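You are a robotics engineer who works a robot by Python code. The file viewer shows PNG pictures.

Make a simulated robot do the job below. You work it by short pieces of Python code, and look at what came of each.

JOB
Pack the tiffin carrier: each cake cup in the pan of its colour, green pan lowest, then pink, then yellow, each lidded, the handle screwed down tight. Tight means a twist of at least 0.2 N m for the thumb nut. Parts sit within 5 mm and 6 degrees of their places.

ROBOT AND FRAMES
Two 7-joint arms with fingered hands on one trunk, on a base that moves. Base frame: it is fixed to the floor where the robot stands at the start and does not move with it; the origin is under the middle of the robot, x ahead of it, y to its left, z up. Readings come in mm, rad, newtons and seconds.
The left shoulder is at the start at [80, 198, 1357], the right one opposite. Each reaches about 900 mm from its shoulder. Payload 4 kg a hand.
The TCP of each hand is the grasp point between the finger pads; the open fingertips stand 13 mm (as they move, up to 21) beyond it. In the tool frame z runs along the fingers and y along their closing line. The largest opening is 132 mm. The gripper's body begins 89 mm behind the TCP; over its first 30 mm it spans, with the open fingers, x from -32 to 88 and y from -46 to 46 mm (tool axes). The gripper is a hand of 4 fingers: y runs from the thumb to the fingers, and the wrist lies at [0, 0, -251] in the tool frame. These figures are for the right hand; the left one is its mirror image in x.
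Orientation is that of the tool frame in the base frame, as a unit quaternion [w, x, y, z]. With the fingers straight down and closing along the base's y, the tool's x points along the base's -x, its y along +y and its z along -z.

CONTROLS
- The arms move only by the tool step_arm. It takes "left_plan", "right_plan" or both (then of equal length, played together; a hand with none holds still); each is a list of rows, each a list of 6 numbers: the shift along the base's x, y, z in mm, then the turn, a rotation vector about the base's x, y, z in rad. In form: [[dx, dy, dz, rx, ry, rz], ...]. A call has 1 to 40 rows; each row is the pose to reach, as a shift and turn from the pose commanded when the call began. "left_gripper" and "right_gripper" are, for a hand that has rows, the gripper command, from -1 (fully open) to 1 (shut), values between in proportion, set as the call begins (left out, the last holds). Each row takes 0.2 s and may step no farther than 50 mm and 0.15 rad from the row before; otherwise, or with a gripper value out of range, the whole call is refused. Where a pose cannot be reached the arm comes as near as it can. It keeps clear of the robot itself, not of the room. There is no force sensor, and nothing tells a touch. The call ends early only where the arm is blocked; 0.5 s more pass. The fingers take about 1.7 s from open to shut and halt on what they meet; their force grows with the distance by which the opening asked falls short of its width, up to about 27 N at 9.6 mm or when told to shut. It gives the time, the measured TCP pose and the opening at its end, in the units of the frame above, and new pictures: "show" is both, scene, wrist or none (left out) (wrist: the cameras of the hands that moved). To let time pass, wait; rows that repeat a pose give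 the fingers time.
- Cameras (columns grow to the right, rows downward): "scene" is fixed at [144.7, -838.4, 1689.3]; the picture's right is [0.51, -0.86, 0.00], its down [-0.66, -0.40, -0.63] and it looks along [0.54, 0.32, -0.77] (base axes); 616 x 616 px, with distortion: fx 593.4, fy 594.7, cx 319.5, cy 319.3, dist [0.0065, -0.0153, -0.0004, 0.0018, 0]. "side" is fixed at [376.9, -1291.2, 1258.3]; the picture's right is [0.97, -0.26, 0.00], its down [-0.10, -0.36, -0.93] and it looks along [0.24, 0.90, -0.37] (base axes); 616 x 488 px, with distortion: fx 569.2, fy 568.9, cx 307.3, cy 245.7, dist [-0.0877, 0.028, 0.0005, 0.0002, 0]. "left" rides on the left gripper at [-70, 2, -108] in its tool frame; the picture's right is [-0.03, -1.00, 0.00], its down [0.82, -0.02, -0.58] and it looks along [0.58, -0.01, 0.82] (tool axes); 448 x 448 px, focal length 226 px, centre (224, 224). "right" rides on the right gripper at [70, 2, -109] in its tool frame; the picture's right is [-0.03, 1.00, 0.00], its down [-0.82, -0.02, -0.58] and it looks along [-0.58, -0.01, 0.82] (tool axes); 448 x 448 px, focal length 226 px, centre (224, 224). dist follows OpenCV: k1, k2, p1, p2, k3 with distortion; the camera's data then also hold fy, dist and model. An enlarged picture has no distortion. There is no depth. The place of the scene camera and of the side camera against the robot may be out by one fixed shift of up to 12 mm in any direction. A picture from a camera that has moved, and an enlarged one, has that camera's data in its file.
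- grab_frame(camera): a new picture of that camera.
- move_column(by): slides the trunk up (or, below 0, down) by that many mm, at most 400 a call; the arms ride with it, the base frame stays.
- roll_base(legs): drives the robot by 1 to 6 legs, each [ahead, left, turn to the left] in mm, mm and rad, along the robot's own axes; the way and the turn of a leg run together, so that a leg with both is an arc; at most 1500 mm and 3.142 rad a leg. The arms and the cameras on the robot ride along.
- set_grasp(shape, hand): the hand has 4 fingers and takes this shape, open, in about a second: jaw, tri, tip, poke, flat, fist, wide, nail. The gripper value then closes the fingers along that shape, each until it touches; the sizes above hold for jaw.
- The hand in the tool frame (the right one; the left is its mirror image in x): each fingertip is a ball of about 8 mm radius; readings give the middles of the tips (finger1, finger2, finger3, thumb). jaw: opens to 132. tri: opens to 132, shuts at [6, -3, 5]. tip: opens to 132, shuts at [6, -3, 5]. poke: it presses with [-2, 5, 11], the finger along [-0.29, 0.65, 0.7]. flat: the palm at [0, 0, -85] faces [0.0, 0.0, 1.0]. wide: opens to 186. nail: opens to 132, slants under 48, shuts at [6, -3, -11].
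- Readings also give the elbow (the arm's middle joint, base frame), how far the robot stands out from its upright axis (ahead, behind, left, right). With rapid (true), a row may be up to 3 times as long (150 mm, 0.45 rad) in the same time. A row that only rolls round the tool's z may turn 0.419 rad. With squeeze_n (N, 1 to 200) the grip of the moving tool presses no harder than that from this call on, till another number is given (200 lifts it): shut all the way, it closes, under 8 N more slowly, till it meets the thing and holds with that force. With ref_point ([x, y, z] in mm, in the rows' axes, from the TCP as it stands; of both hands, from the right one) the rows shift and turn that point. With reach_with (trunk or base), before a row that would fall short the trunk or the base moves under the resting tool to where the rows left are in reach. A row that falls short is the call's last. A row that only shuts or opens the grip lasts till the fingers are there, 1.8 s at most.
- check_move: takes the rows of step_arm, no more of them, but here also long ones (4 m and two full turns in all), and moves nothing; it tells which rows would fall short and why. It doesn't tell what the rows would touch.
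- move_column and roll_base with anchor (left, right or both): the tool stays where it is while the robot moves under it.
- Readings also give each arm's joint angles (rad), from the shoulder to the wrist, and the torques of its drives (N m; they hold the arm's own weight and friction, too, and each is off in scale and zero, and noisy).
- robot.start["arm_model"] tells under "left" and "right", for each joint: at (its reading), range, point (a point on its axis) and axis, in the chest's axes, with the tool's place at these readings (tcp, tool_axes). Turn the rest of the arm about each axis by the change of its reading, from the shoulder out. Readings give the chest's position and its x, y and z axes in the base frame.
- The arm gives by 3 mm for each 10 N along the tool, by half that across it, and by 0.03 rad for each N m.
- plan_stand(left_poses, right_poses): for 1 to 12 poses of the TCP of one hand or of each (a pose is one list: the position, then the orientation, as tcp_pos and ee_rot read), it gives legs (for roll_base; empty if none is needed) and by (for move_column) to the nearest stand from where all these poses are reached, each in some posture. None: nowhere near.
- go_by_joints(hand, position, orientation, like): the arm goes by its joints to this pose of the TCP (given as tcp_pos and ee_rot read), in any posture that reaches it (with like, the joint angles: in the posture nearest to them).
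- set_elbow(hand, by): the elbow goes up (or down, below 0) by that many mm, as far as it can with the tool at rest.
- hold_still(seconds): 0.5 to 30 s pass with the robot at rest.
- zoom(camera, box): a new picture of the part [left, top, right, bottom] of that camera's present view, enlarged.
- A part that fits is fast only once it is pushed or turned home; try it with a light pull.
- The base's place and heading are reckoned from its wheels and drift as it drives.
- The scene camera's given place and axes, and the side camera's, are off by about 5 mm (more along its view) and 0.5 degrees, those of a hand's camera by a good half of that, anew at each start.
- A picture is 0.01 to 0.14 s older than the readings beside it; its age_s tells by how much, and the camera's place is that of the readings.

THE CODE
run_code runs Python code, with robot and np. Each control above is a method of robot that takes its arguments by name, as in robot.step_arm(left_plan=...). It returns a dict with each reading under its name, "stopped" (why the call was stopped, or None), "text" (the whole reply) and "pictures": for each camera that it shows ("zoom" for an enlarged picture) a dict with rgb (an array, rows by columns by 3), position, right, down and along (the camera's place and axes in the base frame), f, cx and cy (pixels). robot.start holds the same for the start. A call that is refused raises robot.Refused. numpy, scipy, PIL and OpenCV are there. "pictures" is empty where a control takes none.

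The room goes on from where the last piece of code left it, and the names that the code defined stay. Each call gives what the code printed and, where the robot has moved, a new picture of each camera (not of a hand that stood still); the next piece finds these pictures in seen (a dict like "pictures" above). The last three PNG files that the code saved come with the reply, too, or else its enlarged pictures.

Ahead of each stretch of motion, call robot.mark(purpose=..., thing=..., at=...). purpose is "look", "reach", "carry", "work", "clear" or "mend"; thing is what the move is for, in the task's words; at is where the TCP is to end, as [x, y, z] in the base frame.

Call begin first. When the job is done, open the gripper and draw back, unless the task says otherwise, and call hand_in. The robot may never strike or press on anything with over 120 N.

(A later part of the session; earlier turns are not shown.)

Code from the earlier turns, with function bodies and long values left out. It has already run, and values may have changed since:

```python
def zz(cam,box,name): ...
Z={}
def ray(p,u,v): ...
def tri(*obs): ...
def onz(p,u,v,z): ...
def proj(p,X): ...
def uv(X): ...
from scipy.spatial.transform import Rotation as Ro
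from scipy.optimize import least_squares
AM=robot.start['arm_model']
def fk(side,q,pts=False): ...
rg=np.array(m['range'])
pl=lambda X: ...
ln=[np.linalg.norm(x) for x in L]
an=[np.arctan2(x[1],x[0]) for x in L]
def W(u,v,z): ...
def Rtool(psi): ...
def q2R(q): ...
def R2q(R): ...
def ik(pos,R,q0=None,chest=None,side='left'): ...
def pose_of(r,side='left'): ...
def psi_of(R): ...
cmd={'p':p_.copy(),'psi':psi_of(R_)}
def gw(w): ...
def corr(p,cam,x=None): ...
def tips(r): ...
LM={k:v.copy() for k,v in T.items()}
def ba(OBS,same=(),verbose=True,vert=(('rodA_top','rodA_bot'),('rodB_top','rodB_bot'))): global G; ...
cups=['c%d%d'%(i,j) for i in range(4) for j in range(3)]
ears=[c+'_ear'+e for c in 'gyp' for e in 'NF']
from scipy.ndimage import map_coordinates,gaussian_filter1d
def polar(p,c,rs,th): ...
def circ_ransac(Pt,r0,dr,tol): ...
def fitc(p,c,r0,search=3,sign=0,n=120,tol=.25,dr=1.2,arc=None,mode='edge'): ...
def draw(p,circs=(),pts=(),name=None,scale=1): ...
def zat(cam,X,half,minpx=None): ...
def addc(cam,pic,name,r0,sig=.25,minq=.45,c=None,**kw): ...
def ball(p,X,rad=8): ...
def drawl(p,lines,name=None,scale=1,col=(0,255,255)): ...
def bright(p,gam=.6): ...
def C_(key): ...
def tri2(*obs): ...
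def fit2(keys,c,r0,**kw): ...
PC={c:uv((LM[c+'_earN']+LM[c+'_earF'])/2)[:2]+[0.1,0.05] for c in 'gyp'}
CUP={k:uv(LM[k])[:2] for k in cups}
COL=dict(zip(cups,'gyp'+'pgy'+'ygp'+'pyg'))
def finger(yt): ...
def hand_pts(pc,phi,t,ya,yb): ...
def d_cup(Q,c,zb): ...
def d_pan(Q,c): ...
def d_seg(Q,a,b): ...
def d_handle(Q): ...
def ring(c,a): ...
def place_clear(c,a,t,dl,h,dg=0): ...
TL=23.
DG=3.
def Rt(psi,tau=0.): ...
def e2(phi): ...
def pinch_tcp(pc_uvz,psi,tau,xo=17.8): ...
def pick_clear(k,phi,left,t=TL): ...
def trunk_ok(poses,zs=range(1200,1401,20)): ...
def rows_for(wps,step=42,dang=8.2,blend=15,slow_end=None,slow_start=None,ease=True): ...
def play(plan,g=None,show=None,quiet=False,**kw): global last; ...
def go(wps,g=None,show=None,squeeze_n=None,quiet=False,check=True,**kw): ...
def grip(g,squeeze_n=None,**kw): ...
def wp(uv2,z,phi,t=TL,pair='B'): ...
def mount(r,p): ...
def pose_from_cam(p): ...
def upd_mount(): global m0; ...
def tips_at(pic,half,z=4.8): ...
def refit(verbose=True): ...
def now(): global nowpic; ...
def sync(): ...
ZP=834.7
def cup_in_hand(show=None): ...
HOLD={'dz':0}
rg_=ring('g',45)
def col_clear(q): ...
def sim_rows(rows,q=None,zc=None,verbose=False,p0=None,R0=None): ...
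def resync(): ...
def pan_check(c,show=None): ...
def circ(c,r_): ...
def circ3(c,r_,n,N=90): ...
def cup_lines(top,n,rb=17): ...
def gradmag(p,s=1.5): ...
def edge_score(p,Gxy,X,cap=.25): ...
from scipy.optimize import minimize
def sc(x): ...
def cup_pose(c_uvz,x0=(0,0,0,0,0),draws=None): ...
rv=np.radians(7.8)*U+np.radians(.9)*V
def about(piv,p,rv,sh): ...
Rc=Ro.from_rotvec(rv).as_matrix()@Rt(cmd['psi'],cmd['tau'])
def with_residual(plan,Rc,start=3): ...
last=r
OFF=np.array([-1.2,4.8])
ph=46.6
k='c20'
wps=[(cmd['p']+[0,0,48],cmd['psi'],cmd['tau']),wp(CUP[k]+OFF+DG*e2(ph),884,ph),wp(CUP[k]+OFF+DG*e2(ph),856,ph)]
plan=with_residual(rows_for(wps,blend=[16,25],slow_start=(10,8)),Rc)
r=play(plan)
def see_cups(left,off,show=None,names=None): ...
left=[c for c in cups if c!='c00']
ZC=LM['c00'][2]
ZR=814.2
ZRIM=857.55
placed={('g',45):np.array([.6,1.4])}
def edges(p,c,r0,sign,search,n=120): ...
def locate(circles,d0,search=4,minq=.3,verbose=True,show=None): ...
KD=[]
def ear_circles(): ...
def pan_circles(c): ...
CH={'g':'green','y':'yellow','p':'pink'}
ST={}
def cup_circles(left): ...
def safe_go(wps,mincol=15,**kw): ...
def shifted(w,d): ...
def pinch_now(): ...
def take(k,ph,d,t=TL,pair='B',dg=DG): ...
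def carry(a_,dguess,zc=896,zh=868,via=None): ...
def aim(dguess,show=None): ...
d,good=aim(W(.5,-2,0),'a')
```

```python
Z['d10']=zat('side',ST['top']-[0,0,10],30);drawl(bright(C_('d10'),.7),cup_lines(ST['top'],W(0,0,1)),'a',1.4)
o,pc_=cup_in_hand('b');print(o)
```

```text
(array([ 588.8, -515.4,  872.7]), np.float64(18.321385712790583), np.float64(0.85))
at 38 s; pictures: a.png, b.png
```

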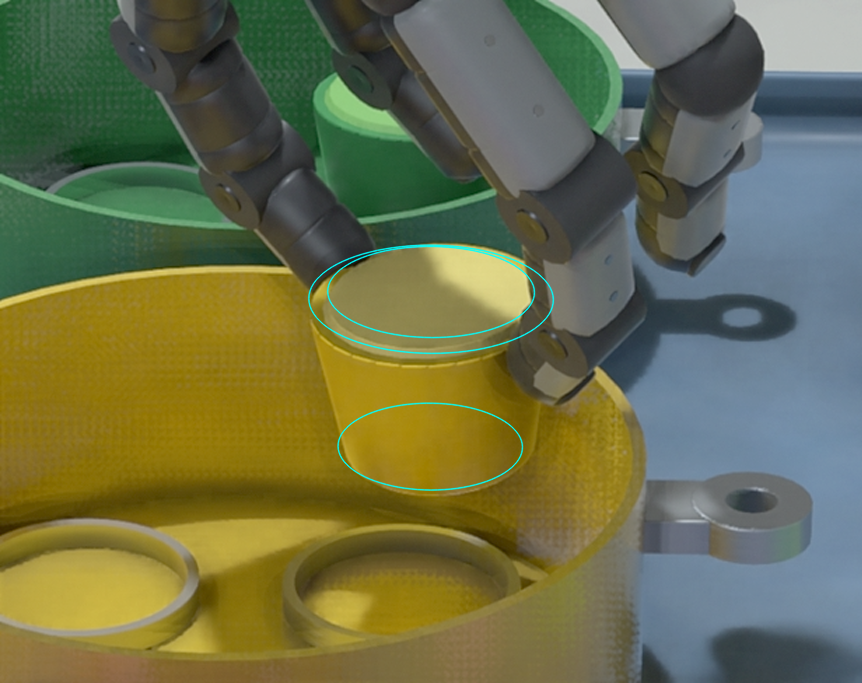

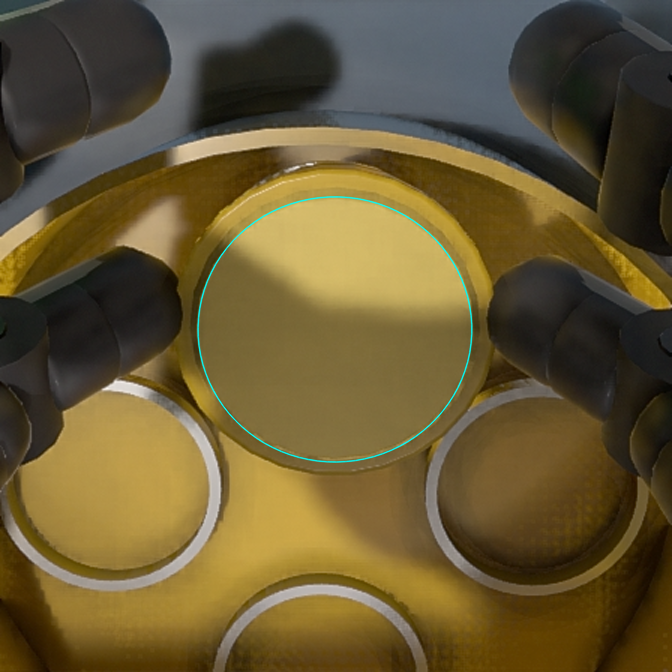

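```python
def shiftpic(p,d): q=dict(p);q['position']=p['position']+d;return q
def held_pose(d,top0,phi,draws=None,use_scene=False):
    ph_=shiftpic(corr(zat('left',top0-d,32),'left'),d);sd=corr(zat('side',top0-[0,0,10],30),'side')
    ps=[ph_,sd]+([corr(zat('scene',top0-[0,0,10],30),'scene')] if use_scene else [])
    e=W(*e2(phi),0);y=np.cross([0,0,1],e)
    def model(x):
        n=np.array([0,0,1.])-e*x[3]/31.7-y*x[4]/31.7;n/=np.linalg.norm(n)
        return top0+e*x[0]+y*x[1]+[0,0,x[2]],n
    def sil(p,top,n):
        v=top-p['position'];s=np.cross(v,n);s/=np.linalg.norm(s);t=np.linspace(.25,.9,25)[:,None]
        return [top-n*(1.4+30.3*t)+sg*s*(22.1-5.0*t) for sg in (1,-1)]
    x=np.zeros(5);x[3]=1.5
    for s_ in (3.,1.5):
        Gs=[gradmag(p,s_) for p in ps]
        def sc(x):
            top,n=model(x);L=cup_lines(top,n);tot=1.5*edge_score(ps[0],Gs[0],L[0],.15)+1.5*edge_score(ps[0],Gs[0],L[1],.15)
            for p,g in zip(ps[1:],Gs[1:]):
                xx=top+((p['position']-top)/np.linalg.norm(p['position']-top))*0
                near=((L[2]-L[2].mean(0))@(p['position']-top))>0;f=L[2][np.roll(np.arange(90),-int(np.argmin(near)))];f=f[((f-L[2].mean(0))@(p['position']-top))>0]
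                tot+=edge_score(p,g,L[0],.15)+.5*edge_score(p,g,L[1],.15)+.5*edge_score(p,g,f,.15)+.4*sum(edge_score(p,g,l,.15) for l in sil(p,top,n))
            return -tot+2e-3*(x[1]**2+x[4]**2)+3e-4*(x[0]**2+x[2]**2)
        st=[x+np.array([0,0,dz,dt,0]) for dz in (0,-1) for dt in (-2,0,2)] if s_>2 else [x]
        b=min((minimize(sc,s,method='Nelder-Mead',options=dict(xatol=.03,fatol=1e-4,initial_simplex=s+np.vstack([np.zeros(5),np.eye(5)*.7]))) for s in st),key=lambda s:s.fun);x=b.x
    top,n=model(x)
    if draws:
        for p,nm in zip(ps,draws): drawl(bright(p,.7),cup_lines(top,n),nm,1.4)
    print('  held: shift',x[:3].round(1),'foot out',x[3].round(1),'across',x[4].round(1),'tilt deg',np.degrees(x[3]/31.7).round(1),round(b.fun,2))
    return top,top-31.7*n,np.degrees(x[3]/31.7)
top,foot,sw=held_pose(d,ST['top'],46.6,'ab');print(uv(foot)-[*ring('y',45),0])
```

```text
held: shift [-0.3 -0.  -1.7] foot out 2.0 across 0.5 tilt deg 3.6 -0.86
[  5.6   3.6 839.9]
at 38 s; pictures: a.png, b.png
```

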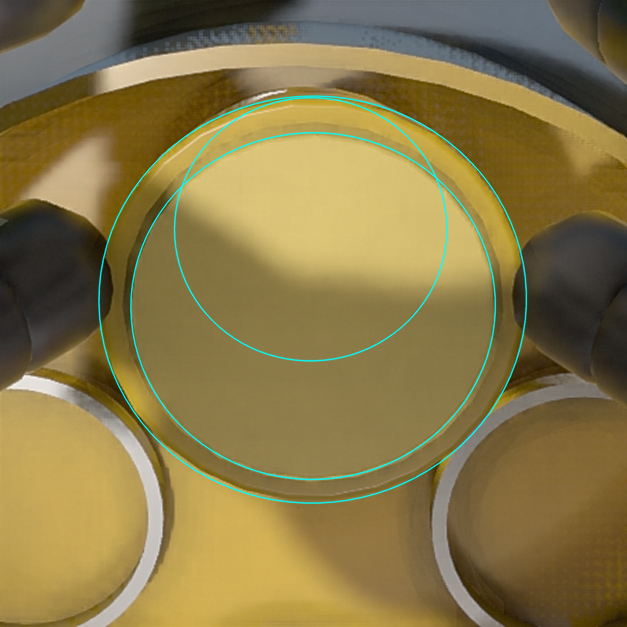

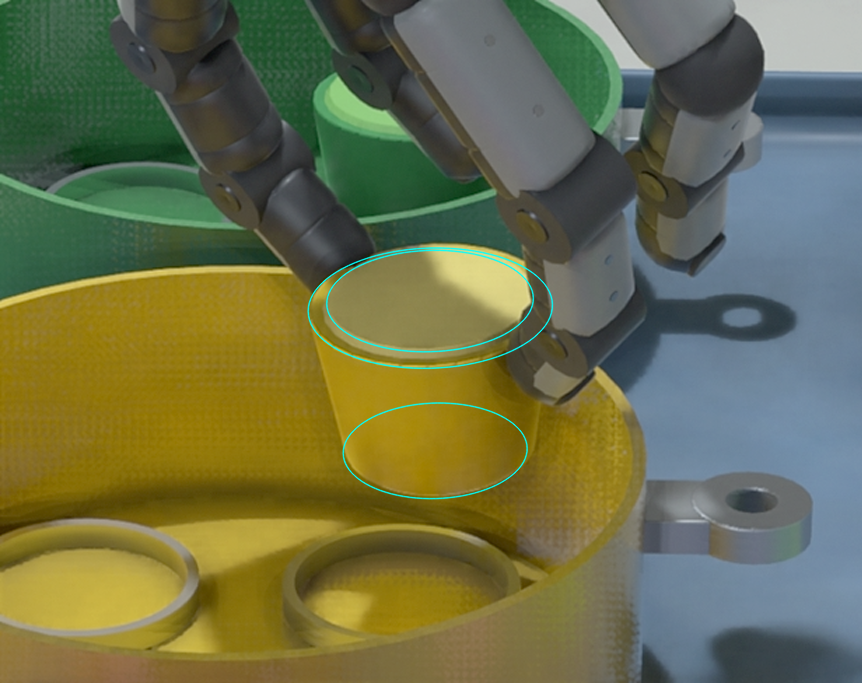

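```python
def foot_to(foot,target,dlean=0.,**kw):
    p,R=now();Rn=Rt(cmd['psi'],cmd['tau']);v=foot-ST['d']-p
    tau=cmd['tau']+dlean*np.sign(cmd['tau']);dR=Rt(cmd['psi'],tau)@Rn.T
    pn=target-ST['d']-dR@v;mid=pn.copy();dz=p[2]-pn[2]
    wps=[(pn,cmd['psi'],tau)]
    if dz>15: mid[2]=p[2]-7;wps=[(mid,cmd['psi'],tau)]+wps
    return safe_go(wps,step=9,blend=3,**kw)
def ring_target(z,out=1.0): return W(*(ring(COL[ST['k']],ST['a'])+out*e2(ST['ph2'])),z)
def look_foot(dguess,draws=None,show=None):
    d,good=aim(dguess,show);top,foot,sw=held_pose(d,ST['top'],ST['ph2'],draws)
    e=uv(foot)[:2]-ring(COL[ST['k']],ST['a']);print('  FOOT vs ring',e,'z',foot[2].round(1),'pinch out',round((uv(ST['pc'])[:2]-ring(COL[ST['k']],ST['a']))@e2(ST['ph2']),1));ST['foot']=foot;ST['sw']=sw
    return d,foot,sw
foot_to(foot,ring_target(815),-3)
d,foot,sw=look_foot(d,'ab')
```

```text
t 39.0 n 4 uvz [ 722.7 -303.7  855.1] err [-2.2 -0.3  0.2] rot [-0.1 -0.6 -0.2] w 41.3 chest 1353.6 None []
  servo [-1.5 -0.2  0. ] col 56 55.0 [0.41, -0.39, 0.35, 1.92, 1.95, 2.29, -1.06]
  d [ 1.5 -0.1 -0.2] rimy:0.28/0.4 y45:0.44/0.5 y135:0.71/0.3 y225:1.00/0.1 y315:0.70/0.3 y_earF:0.34/1.1 g225:0.84/0.5 g315:0.79/0.2 c10:0.54/0.5
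  cup from pinch [-1.8 -2.   3.3] top vs ring [-0.4  0.5] 847.6 good 7 (np.float64(18.454363913711248), np.float64(0.85))
  held: shift [-0.3  0.1 -1.5] foot out 1.7 across 0.9 tilt deg 3.1 -0.86
  FOOT vs ring [-0.1  2.1] z 814.5 pinch out 2.8
at 39 s; pictures: scene, left, side, a.png, b.png
```

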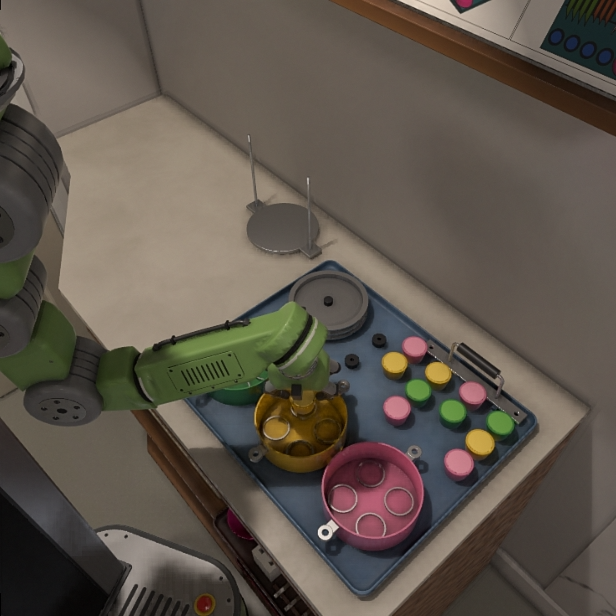

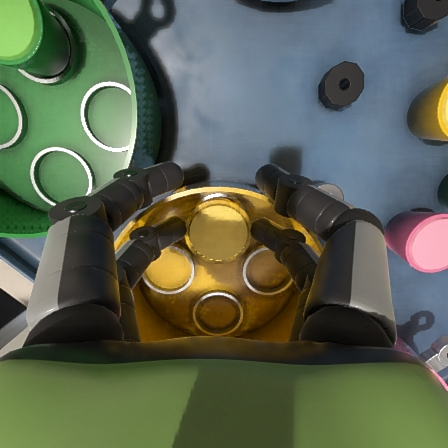

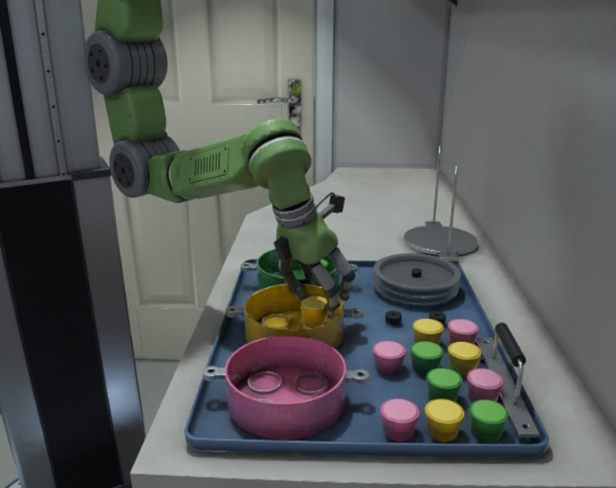

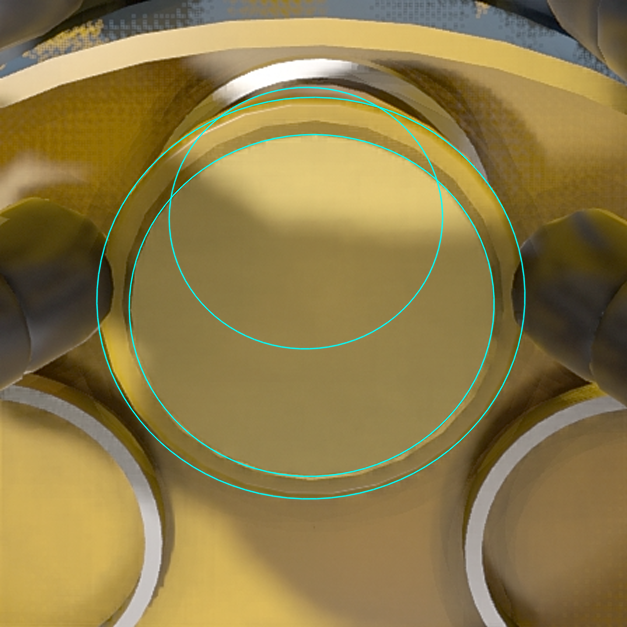

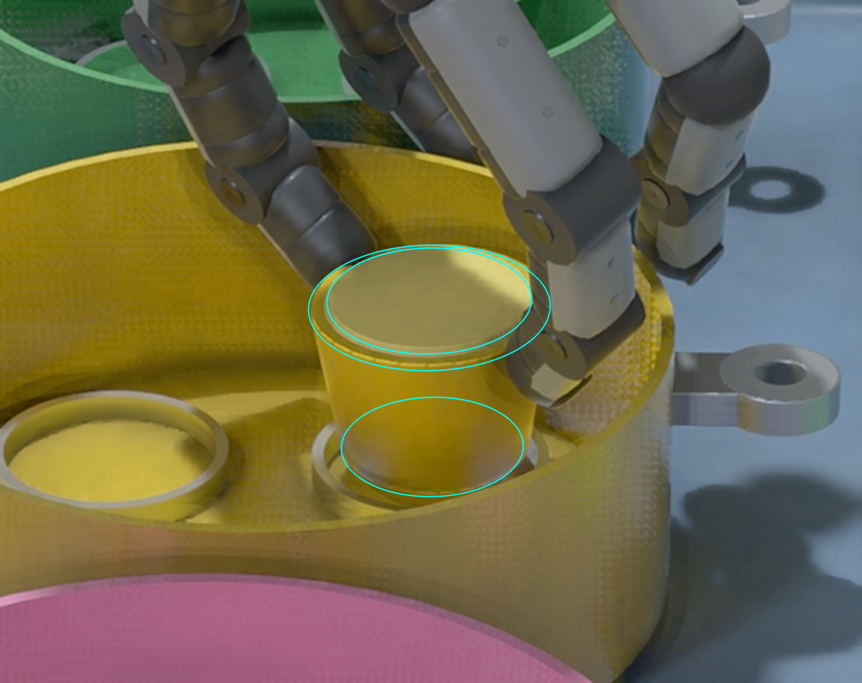

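```python
TL=25.;ZP=833.8;DG=2.5
def release():
    k=ST['k'];robot.mark(purpose='clear',thing=CH[COL[k]]+' cake cup',at=(cmd['p']+[0,0,40]).round().tolist())
    grip(gw(50),quiet=True);sync();placed[(COL[k],ST['a'])]=None
def hover(k,ph,dguess,t=None,pair='B',dg=None,via=None,zh=856,g=None,zt=882):
    t=TL if t is None else t;dg=DG if dg is None else dg;c=CUP[k]+dg*e2(ph)
    robot.mark(purpose='reach',thing=CH[COL[k]]+' cake cup',at=wp(c,ZP,ph,t,pair)[0].round().tolist())
    up=(cmd['p']+[0,0,zt+4-ZP-6],cmd['psi'],cmd['tau'])
    safe_go([up]+(via or [])+[shifted(wp(c,zt,ph,t,pair),dguess),shifted(wp(c,zh,ph,t,pair),dguess)],blend=[14]+[40]*len(via or [])+[12],slow_start=(10,8),**({} if g is None else {'g':g}))
    d,good=locate(cup_circles(left)+ear_circles(),dguess);ST['d']=d
    return d,good
def take(k,ph,d,t=None,pair='B',dg=None,w=39):
    t=TL if t is None else t;dg=DG if dg is None else dg
    safe_go([shifted(wp(CUP[k]+dg*e2(ph),ZP,ph,t,pair),d)],step=9)
    grip(gw(w));sync()
    pc_=pinch_now()+d;HOLD['dz']=ZC-pc_[2];o,pc2=cup_in_hand()
    print('  pinch z',pc_[2].round(1),'cup from pinch',uv(o[0]-pc2),'cup moved',uv(o[0]+d-LM[k])[:2],o[1:])
    ST.update(k=k,t=t,pair=pair,ph=ph);left.remove(k)
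def seated(c,a_,draws=None):
    """pose of a placed cup from the side camera and the scene camera"""
    return cup_pose([*ring(c,a_),841],(0,0,0,0,0),draws)
foot_to(foot,ring_target(811,1.2));release()
d,good=hover('c30',46.6,W(.3,2,1.3))
print(seated('y',45,'ab'))
```

```text
t 39.6 n 1 uvz [ 723.9 -305.7  851.6] err [-0.4 -0.8  0.1] rot [-0.2 -0.5 -0.3] w 40.3 chest 1353.6 None []
  servo [1.2 0.5 0.2] col 57 58.0 [0.41, -0.38, 0.35, 1.92, 1.96, 2.27, -1.05]
t 43.4 n 12 uvz [ 832.9 -550.9  866.1] err [-1.7 -2.  -0.3] rot [-0.4 -0.2 -0.3] w 50.1 chest 1353.9 None []
  servo [-1.2  0.1 -2.1] col 197 52.0 [0.11, 0.52, 0.13, 1.03, 1.96, 2.15, -0.64]
  d [0.6 2.1 1.8] c10:1.00/0.2 c11:0.67/0.1 c21:0.98/0.1 c22:0.78/0.1 c30:0.77/0.5 c31:0.84/0.2 c32:0.97/0.2 p_earF:0.42/0.2
('top', array([ 1.6, -4.5,  1.8]), 'tilt', array([2.7, 1.2]), 'foot', array([  0.1,  -5.2, 811.2]), np.float64(-0.57))
at 43 s; pictures: scene, left, side, a.png, b.png
```

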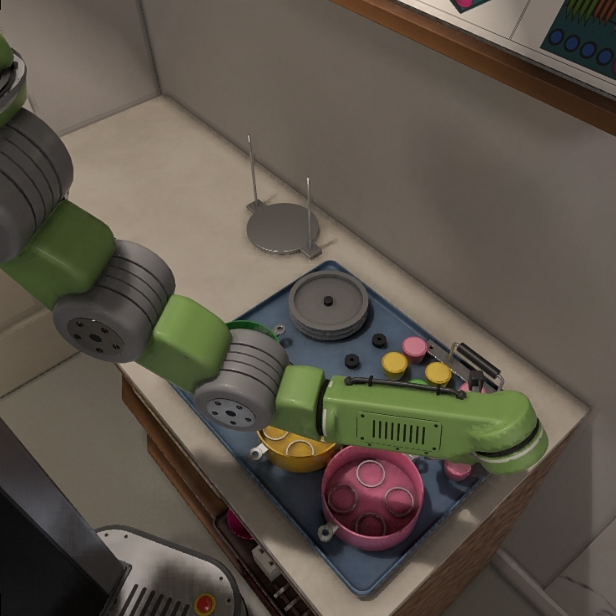

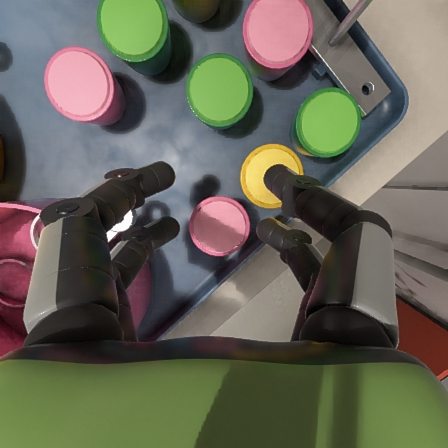

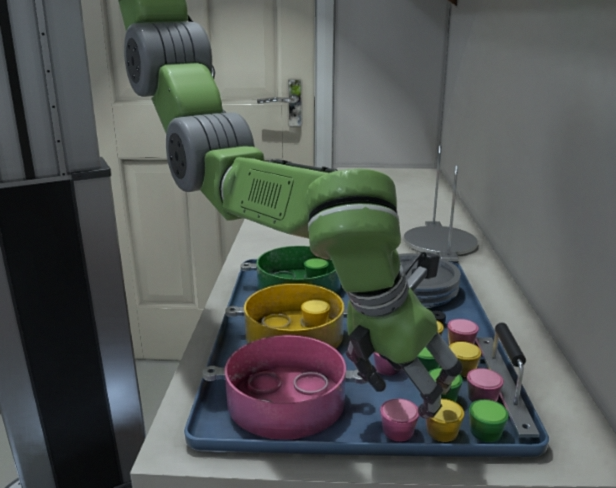

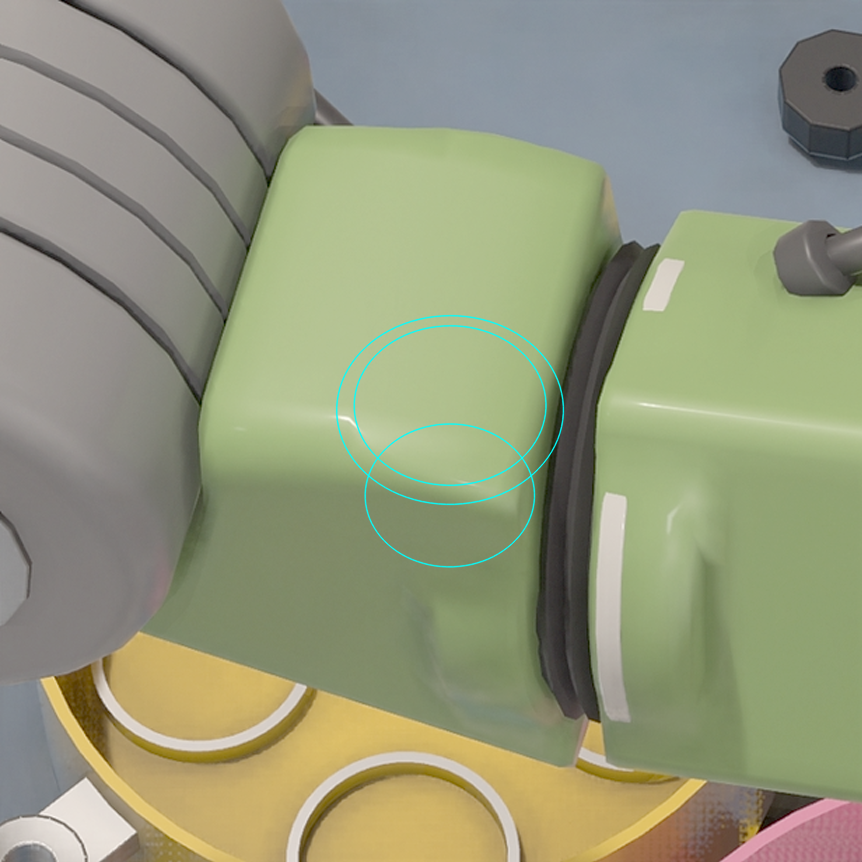

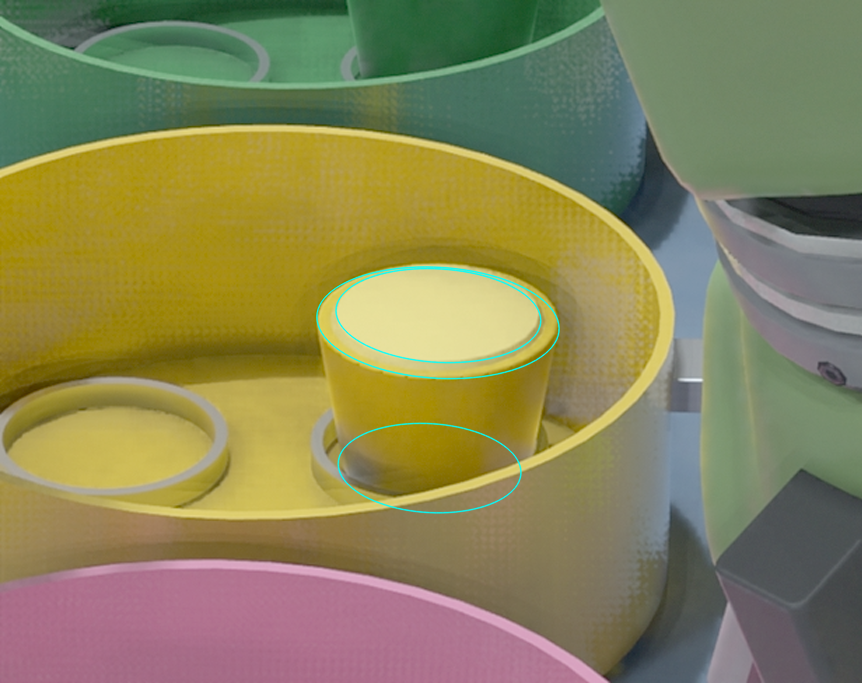

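```python
def pan_fix(verbose=True):
    """have the pans moved? ear holes in the scene camera, where seen"""
    out={}
    for e_ in ears:
        p=corr(zat('scene',LM[e_],20),'scene');k=fitc(p,LM[e_],5.03,search=2.5,sign=1,dr=.25)
        if k and k[2]>.6: out[e_]=uv(k[0]-LM[e_])[:2].round(1).tolist()
    if verbose: print('  ears moved',out)
    return out
take('c30',46.6,d)
carry(45,W(3,1.3,1.5))
d,foot,sw=look_foot(W(1,1.3,0.5),'ab');pan_fix();
```

```text
t 45.1 n 3 uvz [ 834.2 -548.4  844.7] err [-0.   0.7  1. ] rot [-0.5 -0.2 -0.3] w 50.1 chest 1353.9 None []
  servo [-0.1  1.3  1.4] col 200 201.0 [0.12, 0.54, 0.09, 0.99, 2.02, 2.06, -0.56]
t 46.2 n 1 uvz [ 834.2 -548.3  844.6] err [ 0.  -0.5 -0.5] rot [-0.5 -0.2 -0.3] w 37.8 chest 1353.9 None []
  pinch z 835.2 cup from pinch [-3.7 -3.7  3.3] cup moved [-2.2 -0.6] (np.float64(18.971714282416816), np.float64(0.8))
t 48.7 n 10 uvz [ 725.4 -467.8  879.5] err [ 0.  -2.1  1.3] rot [-0.4 -0.2 -0.3] w 38.9 chest 1353.9 None []
  servo [-0.6 -0.   1. ] col 108 95.0 [0.02, -0.01, 0.38, 1.54, 1.62, 2.6, -0.97]
  d [2.3 1.1 0.1] rimp:0.27/0.5 p45:0.47/0.3 p135:0.72/0.2 p225:1.00/0.1 p315:0.72/0.2 y_earF:0.67/0.1 p_earF:0.40/1.0 rimy:0.29/0.5 y135:0.93/0.5 y225:0.69/0.4 y315:0.78/0.2 c10:1.00/0.2 c11:0.66/0.1 c21:0.98/0.1
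  cup from pinch [-4.2 -4.1  3.3] top vs ring [-3.  -1.7] 871.0 good 11 (np.float64(18.643344975509837), np.float64(0.85))
  held: shift [-0.2 -0.2  0.3] foot out 3.2 across -0.1 tilt deg 5.8 -0.84
  FOOT vs ring [-0.7  0.3] z 839.7 pinch out 2.6
  ears moved {'g_earF': [-0.1, -0.0], 'y_earN': [0.0, -0.1], 'y_earF': [-0.1, -0.0], 'p_earN': [0.3, 0.0]}
at 49 s; pictures: scene, left, side, a.png, b.png
```

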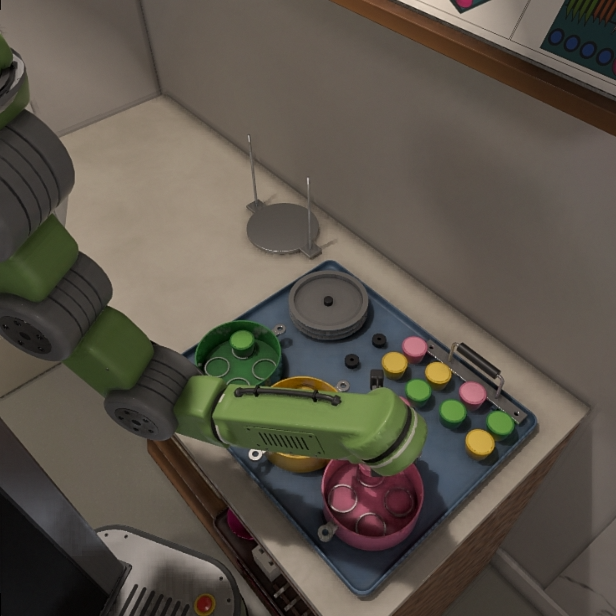

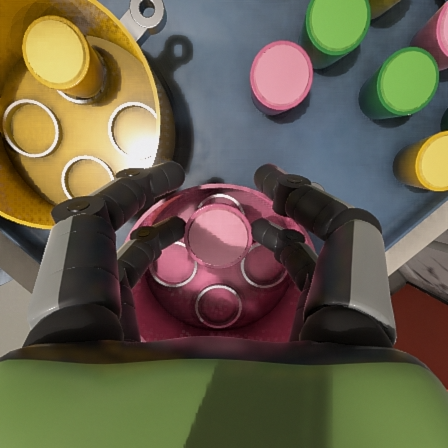

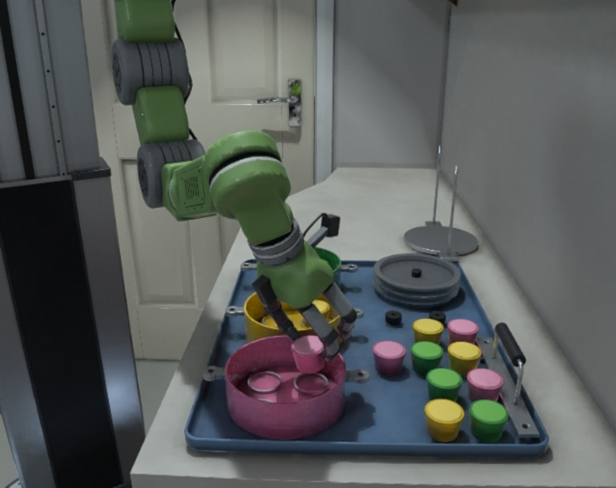

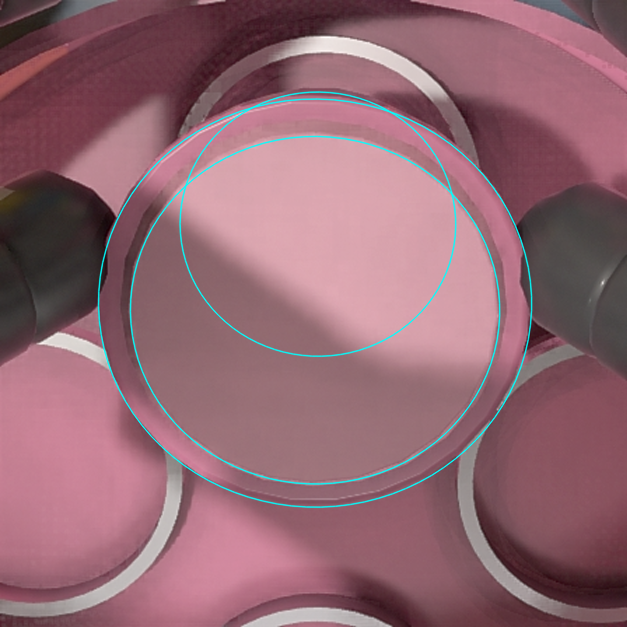

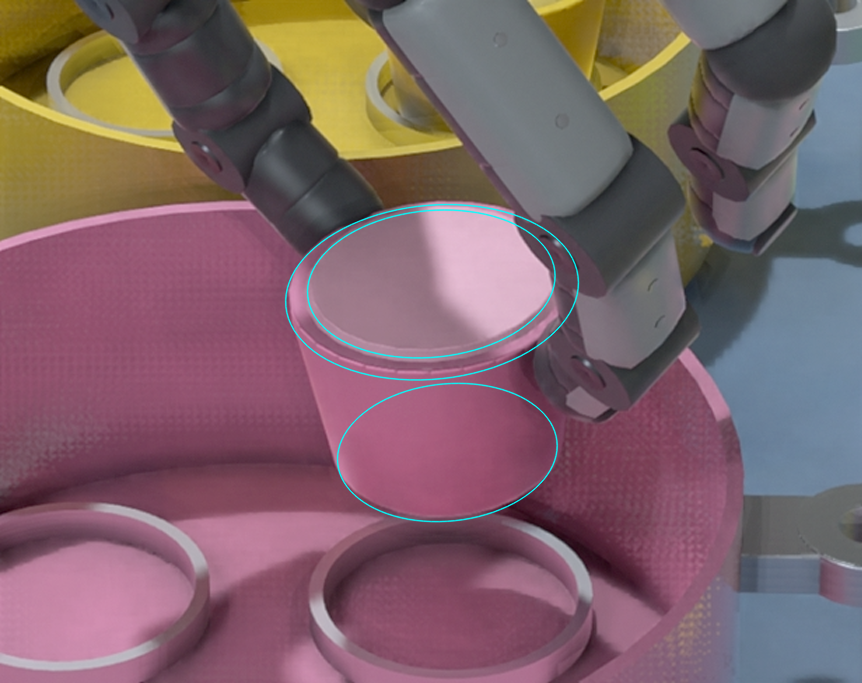

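```python
def set_in(foot,d,dlean=0,out=1.2,draws=None):
    foot_to(foot,ring_target(815.3,out),dlean)
    d,foot,sw=look_foot(d,draws)
    e=uv(foot)[:2]-ring(COL[ST['k']],ST['a'])
    if np.linalg.norm(e)>3.4 or abs(foot[2]-815.3)>3: raise RuntimeError('check the foot')
    foot_to(foot,ring_target(811.2,out*.8))
    d,foot,sw=look_foot(d,draws)
    e=uv(foot)[:2]-ring(COL[ST['k']],ST['a'])
    if np.linalg.norm(e)>2.8: raise RuntimeError('check the foot')
    release();return d
d=set_in(foot,d,-2,draws='ab')
print(seated('p',45,'bc'))
```

```text
t 49.8 n 3 uvz [ 726.8 -466.5  853.9] err [-0.5 -2.4 -0.2] rot [-0.1 -0.3 -0.1] w 38.5 chest 1352.8 None []
  servo [ 0.6 -1.4 -2. ] col 114 112.0 [0.04, 0.02, 0.28, 1.54, 1.77, 2.46, -0.84]
  d [1.4 1.2 2. ] rimp:0.33/0.3 p45:0.42/0.4 p135:0.72/0.2 p225:0.76/0.1 p315:0.76/0.3 p_earF:0.38/0.5 y225:0.75/0.5 y315:0.78/0.2 c10:1.00/0.3
  cup from pinch [-4.1 -3.9  3.3] top vs ring [-0.9 -1.5] 846.2 good 9 (np.float64(18.668098134780312), np.float64(0.8583333333333333))
  held: shift [-0.2 -0.1  0.8] foot out 3.3 across -0.2 tilt deg 6.0 -0.83
  FOOT vs ring [1.4 0.6] z 815.4 pinch out 4.0
t 50.5 n 1 uvz [ 725.5 -465.3  850.9] err [-1.7  0.1  3. ] rot [-0.1 -0.5 -0.3] w 38.9 chest 1352.8 None []
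  servo [-0.1  1.3  1.2] col 114 116.0 [0.04, 0.02, 0.27, 1.54, 1.78, 2.44, -0.83]
  d [1.7 0.9 1.3] rimp:0.36/0.6 p45:0.45/0.6 p135:0.78/0.2 p225:0.69/0.1 p315:0.75/0.3 p_earF:0.38/1.0 y225:0.78/0.4 y315:0.78/0.1 c10:1.00/0.1
  cup from pinch [-4.  -4.3  3.3] top vs ring [-1.5 -0.7] 842.5 good 6 (np.float64(18.705876130540886), np.float64(0.825))
  held: shift [-0.1  0.1  0.6] foot out 3.9 across 0.1 tilt deg 7.0 -0.82
  FOOT vs ring [1.  2.2] z 811.6 pinch out 4.4
('top', array([-1.4, -2.7,  1.7]), 'tilt', array([1.4, 1.4]), 'foot', array([ -2.2,  -3.5, 811. ]), np.float64(-0.57))
at 52 s; pictures: scene, left, side, a.png, b.png, c.png
```

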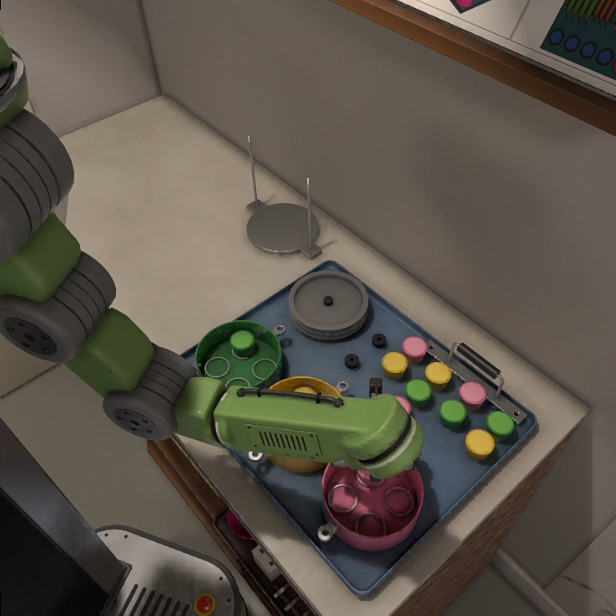

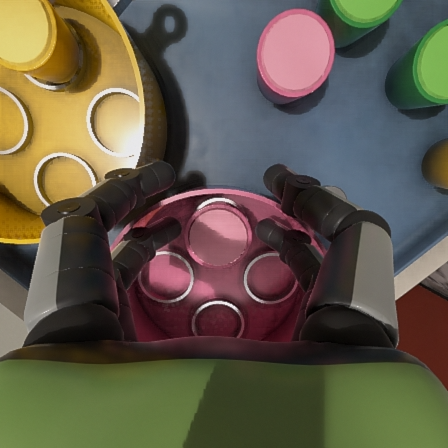

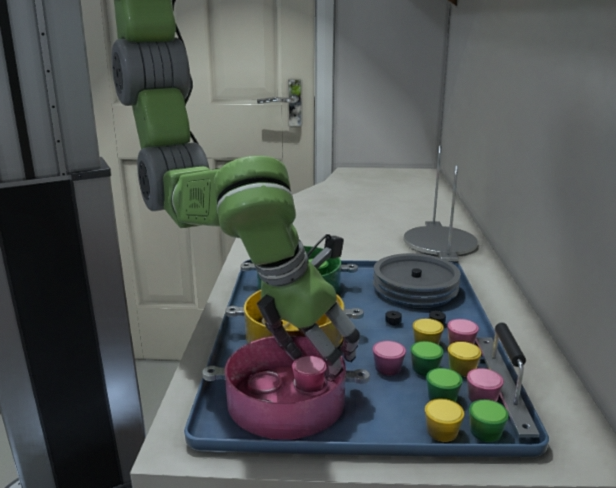

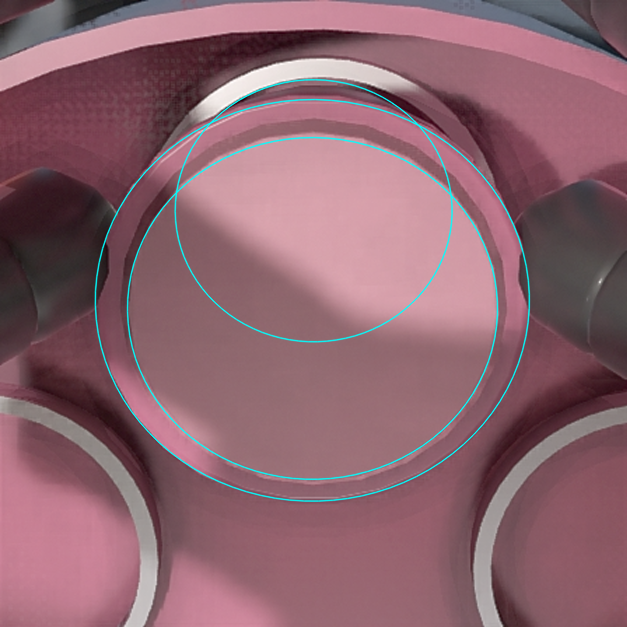

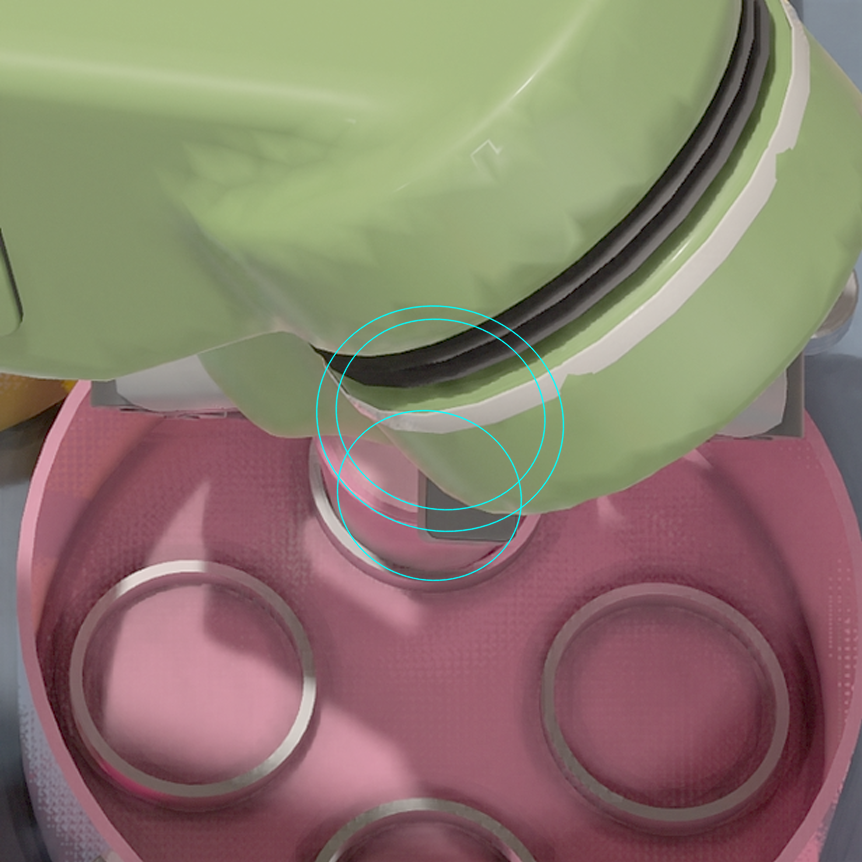

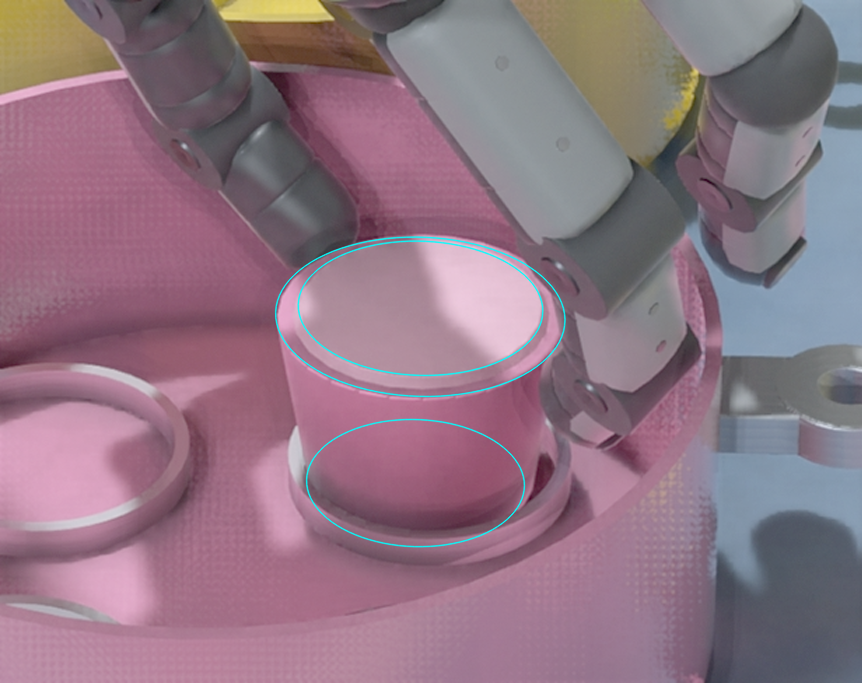

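```python
DG=2.0
def pick_clear(k,phi,left,t=None,dg=None):
    t=TL if t is None else t;dg=DG if dg is None else dg;w=[]
    for ya,yb in ((33.3,33.3),(30,27.5)):
        for dz in (0,6,12,20,30,45):
            Q,R_=hand_pts(np.r_[CUP[k]+dg*e2(phi),ZP+dz],phi,t,ya,yb)
            d=[d_handle(Q),d_pan(Q,PC['p']),d_pan(Q,PC['y'])]+[d_cup(Q,CUP[o],806.7) for o in left if o!=k]
            w.append((np.min(d,0)-R_).min())
    return round(float(min(w)),1)
def dry(seq,zc=None,q=None):
    """seq: (cup, pick direction, ring, lean, pair)"""
    save=dict(cmd);q=np.array(last['left_joint angles']) if q is None else q;lf=list(left)
    if zc:
        for z in np.linspace(last['chest position'][2],zc,5): _,q=sim_rows([[0.]*6],q,z)
    try:
        for k,ph,a_,t,pair in seq:
            c=CUP[k]+DG*e2(ph);p2=a_+1.6;tg=ring(COL[k],a_)+3.5*e2(p2);out=[]
            for wps in ([(cmd['p']+[0,0,46],cmd['psi'],cmd['tau']),wp(c,882,ph,t,pair),wp(c,ZP,ph,t,pair)],None):
                wps=wps or [(cmd['p']+[0,0,62],cmd['psi'],cmd['tau']),wp(tg,896,p2,t,pair),wp(tg,839,p2,t,pair)]
                rows,end=rows_for(wps);res,q=sim_rows(rows,q,zc);cmd.update(p=end[:3],psi=end[3],tau=end[4]);out.append((len(rows),{a:float(b) for a,b in res.items()},round(q[6],1)))
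            print(k,a_,'clear',pick_clear(k,ph,lf,t),out);lf.remove(k)
    finally: cmd.update(save)
    return q
for zc in (1353,1385):
    print(zc);dry([('c10',136.6,135,25,'B'),('c01',136.6,135,25,'B'),('c11',136.6,135,25,'B'),('c21',226.6,225,25,'B')],zc)
```

```text
1353
c10 135 clear 4.9 [(15, {'col': 107.0, 'err': 0.0, 'speed': 0.81, 'q6': 2.86, 'elbow': 1038.0}, np.float64(0.3)), (10, {'col': 77.0, 'err': 0.0, 'speed': 1.41, 'q6': 2.86, 'elbow': 1111.0}, np.float64(0.6))]
c01 135 clear 4.8 [(11, {'col': 79.0, 'err': 0.0, 'speed': 0.84, 'q6': 2.81, 'elbow': 1120.0}, np.float64(0.4)), (11, {'col': 4.0, 'err': 0.0, 'speed': 1.29, 'q6': 2.85, 'elbow': 1110.0}, np.float64(0.2))]
c11 135 clear 4.9 [(11, {'col': 4.0, 'err': 0.0, 'speed': 1.37, 'q6': 2.82, 'elbow': 1120.0}, np.float64(0.5)), (14, {'col': -1.0, 'err': 0.0, 'speed': 1.49, 'q6': 2.69, 'elbow': 1122.0}, np.float64(-0.1))]
c21 225 clear 2.4 [(16, {'col': 6.0, 'err': 0.0, 'speed': 1.51, 'q6': 2.86, 'elbow': 1110.0}, np.float64(2.1)), (14, {'col': 32.0, 'err': 0.0, 'speed': 0.98, 'q6': 2.86, 'elbow': 1083.0}, np.float64(1.2))]
1385
c10 135 clear 4.9 [(15, {'col': 115.0, 'err': 0.0, 'speed': 1.03, 'q6': 2.86, 'elbow': 1065.0}, np.float64(0.4)), (10, {'col': 87.0, 'err': 0.0, 'speed': 1.71, 'q6': 2.86, 'elbow': 1116.0}, np.float64(0.6))]
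c01 135 clear 4.8 [(11, {'col': 90.0, 'err': 0.0, 'speed': 0.88, 'q6': 2.79, 'elbow': 1124.0}, np.float64(0.5)), (11, {'col': 8.0, 'err': 0.0, 'speed': 1.36, 'q6': 2.72, 'elbow': 1130.0}, np.float64(0.3))]
c11 135 clear 4.9 [(11, {'col': 10.0, 'err': 0.1, 'speed': 1.4, 'q6': 2.69, 'elbow': 1137.0}, np.float64(0.7)), (14, {'col': 4.0, 'err': 0.0, 'speed': 1.63, 'q6': 2.67, 'elbow': 1138.0}, np.float64(-0.0))]
c21 225 clear 2.4 [(16, {'col': 11.0, 'err': 10.8, 'speed': 1.51, 'q6': 2.86, 'elbow': 1122.0}, np.float64(2.2)), (14, {'col': 42.0, 'err': 4.8, 'speed': 1.85, 'q6': 2.86, 'elbow': 1075.0}, np.float64(1.2))]
at 52 s; pictures: none, as the robot has not moved
```

```python
def family(pos,psi,tau,zc):
    """postures along the elbow's self-motion: rows of (col, q6, elbow z, q...)"""
    Cc=np.array(last['chest position'],float);Cc[2]=zc;A=np.array(last['chest axes']).T
    R=A.T@Rt(psi,tau);p=A.T@(pos-Cc);w=p-251.4*R[:,2]-np.array(AM['left']['point'][1]);az=np.arctan2(w[1],w[0]);rr=np.hypot(w[0],w[1]);out=[]
    for pit in np.radians(np.arange(-40,60,1.)):
        an3=pit-np.radians(28)+an[2];e=np.array([rr-ln[2]*np.cos(an3),w[2]-ln[2]*np.sin(an3)]);D=np.linalg.norm(e)
        cs=(D*D-ln[0]**2-ln[1]**2)/(2*ln[0]*ln[1])
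        if abs(cs)>1: continue
        for sg in (1,-1):
            b=sg*np.arccos(cs);a0=np.arctan2(e[1],e[0])-np.arctan2(ln[1]*np.sin(b),ln[0]+ln[1]*np.cos(b))
            at=AM['left']['at'];d1=(a0-an[0]+np.pi)%(2*np.pi)-np.pi;d2=b-(an[1]-an[0]);d3=an3-an[2]-d1-d2
            q=np.array([az,at[1]+d1,at[2]+d2,at[3]+d3,2,2,0])
            if (q[1:4]<rg[1:4,0]+.02).any() or (q[1:4]>rg[1:4,1]-.02).any(): continue
            f=np.array([np.cos(az)*np.cos(pit),np.sin(az)*np.cos(pit),np.sin(pit)]);bend=np.degrees(np.arccos(f@R[:,2]))
            out.append((col_clear(q),bend,zc+e[1],q[1],q[2],q[3]))
    return np.array(out)
def best_col(w,zc,maxbend=116.5):
    F=family(*w,zc)
    if len(F)==0: return 'far'
    F=F[F[:,1]<maxbend]
    return 'bend' if len(F)==0 else int(F[:,0].max())
for c in 'gyp':
  for a_ in (135,225):
    for t in (25,18,12):
        print(c,a_,'lean',t,[(zc,[best_col(wp(ring(c,a_)+3.5*e2(a_),z,a_+1.6,t),zc) for z in (839,893)]) for zc in (1300,1353,1380,1410)])
for k in ('c10','c01','c11','c21','c02'):
    print(k,[(zc,[best_col(wp(CUP[k],ZP,f,25),zc) for f in (100,136.6,180,226.6)]) for zc in (1353,1380,1410)])
```

```text
g 135 lean 25 [(1300, [12, 'bend']), (1353, [28, 12]), (1380, [41, 19]), (1410, [64, 29])]
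g 135 lean 18 [(1300, [26, 'bend']), (1353, [44, 25]), (1380, [61, 33]), (1410, [60, 45])]
g 135 lean 12 [(1300, [41, 'bend']), (1353, [63, 41]), (1380, [61, 50]), (1410, [60, 63])]
g 225 lean 25 [(1300, [47, 'bend']), (1353, [56, 47]), (1380, [63, 51]), (1410, [75, 57])]
g 225 lean 18 [(1300, [37, 'bend']), (1353, [50, 37]), (1380, [62, 43]), (1410, [68, 51])]
g 225 lean 12 [(1300, [29, 'bend']), (1353, [55, 29]), (1380, [54, 40]), (1410, [53, 56])]
y 135 lean 25 [(1300, ['bend', 'bend']), (1353, [14, 'bend']), (1380, [29, 5]), (1410, [54, 15])]
y 135 lean 18 [(1300, [-18, 'bend']), (1353, [11, -18]), (1380, [31, 1]), (1410, [69, 13])]
y 135 lean 12 [(1300, [-13, 'bend']), (1353, [21, -14]), (1380, [55, 1]), (1410, [75, 24])]
y 225 lean 25 [(1300, [17, -13]), (1353, [78, 16]), (1380, [78, 42]), (1410, [96, 102])]
y 225 lean 18 [(1300, [24, -6]), (1353, [82, 23]), (1380, [83, 51]), (1410, [76, 99])]
y 225 lean 12 [(1300, [30, 0]), (1353, [84, 29]), (1380, [85, 60]), (1410, [78, 96])]
p 135 lean 25 [(1300, [76, 'bend']), (1353, [89, 76]), (1380, [105, 80]), (1410, [135, 91])]
p 135 lean 18 [(1300, [52, 'bend']), (1353, [77, 51]), (1380, [100, 62]), (1410, [142, 80])]
p 135 lean 12 [(1300, [43, 23]), (1353, [80, 43]), (1380, [118, 58]), (1410, [125, 83])]
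p 225 lean 25 [(1300, [139, 98]), (1353, [169, 137]), (1380, [170, 166]), (1410, [131, 134])]
p 225 lean 18 [(1300, [181, 84]), (1353, [132, 145]), (1380, [128, 137]), (1410, [172, 172])]
p 225 lean 12 [(1300, [170, 81]), (1353, [135, 178]), (1380, [131, 142]), (1410, [166, 160])]
c10 [(1353, [197, 209, 232, 168]), (1380, [229, 239, 202, 168]), (1410, [224, 236, 230, 167])]
c01 [(1353, [202, 247, 235, 181]), (1380, [231, 239, 242, 186]), (1410, [237, 270, 261, 209])]
c11 [(1353, [243, 260, 254, 213]), (1380, [242, 270, 274, 196]), (1410, [278, 'far', 'far', 198])]
c21 [(1353, ['far', 'far', 'far', 247]), (1380, ['far', 'far', 'far', 241]), (1410, ['far', 'far', 'far', 270])]
c02 [(1353, [255, 'far', 'far', 236]), (1380, [277, 'far', 'far', 243]), (1410, ['far', 'far', 'far', 'far'])]
at 52 s; pictures: none, as the robot has not moved
```

```python
print(pick_clear('c01',136.6,left))
d,good=hover('c01',136.6,W(0,0,0),zt=880)
print(uv(pinch_now()+d)[:2]-CUP['c01'])
locate(cup_circles(left)+ear_circles(),d,show='a');
```

```text
4.8
t 55.3 n 16 uvz [ 870.2 -353.7  868.6] err [ 1.  -2.1  0.9] rot [ 0.2 -0.1 -0.1] w 49.5 chest 1369.3 None []
  servo [-0.6 -0.4  0.7] col 212 107.0 [0.63, 0.62, 0.16, 0.78, 1.94, 2.58, 0.15]
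  d [ 0.9 -0.9 -0.1] c01:1.00/0.1 c02:0.62/0.2 c10:0.33/0.2 c11:0.65/0.1 c12:0.75/0.1 y_earF:0.89/0.1
[-1.2  0.1]
  d [ 0.9 -0.9 -0.1] c01:1.00/0.1 c02:0.64/0.3 c10:0.36/0.3 c11:0.67/0.2 c12:0.71/0.1 y_earF:0.87/0.1
at 55 s; pictures: scene, left, side, a.png
```

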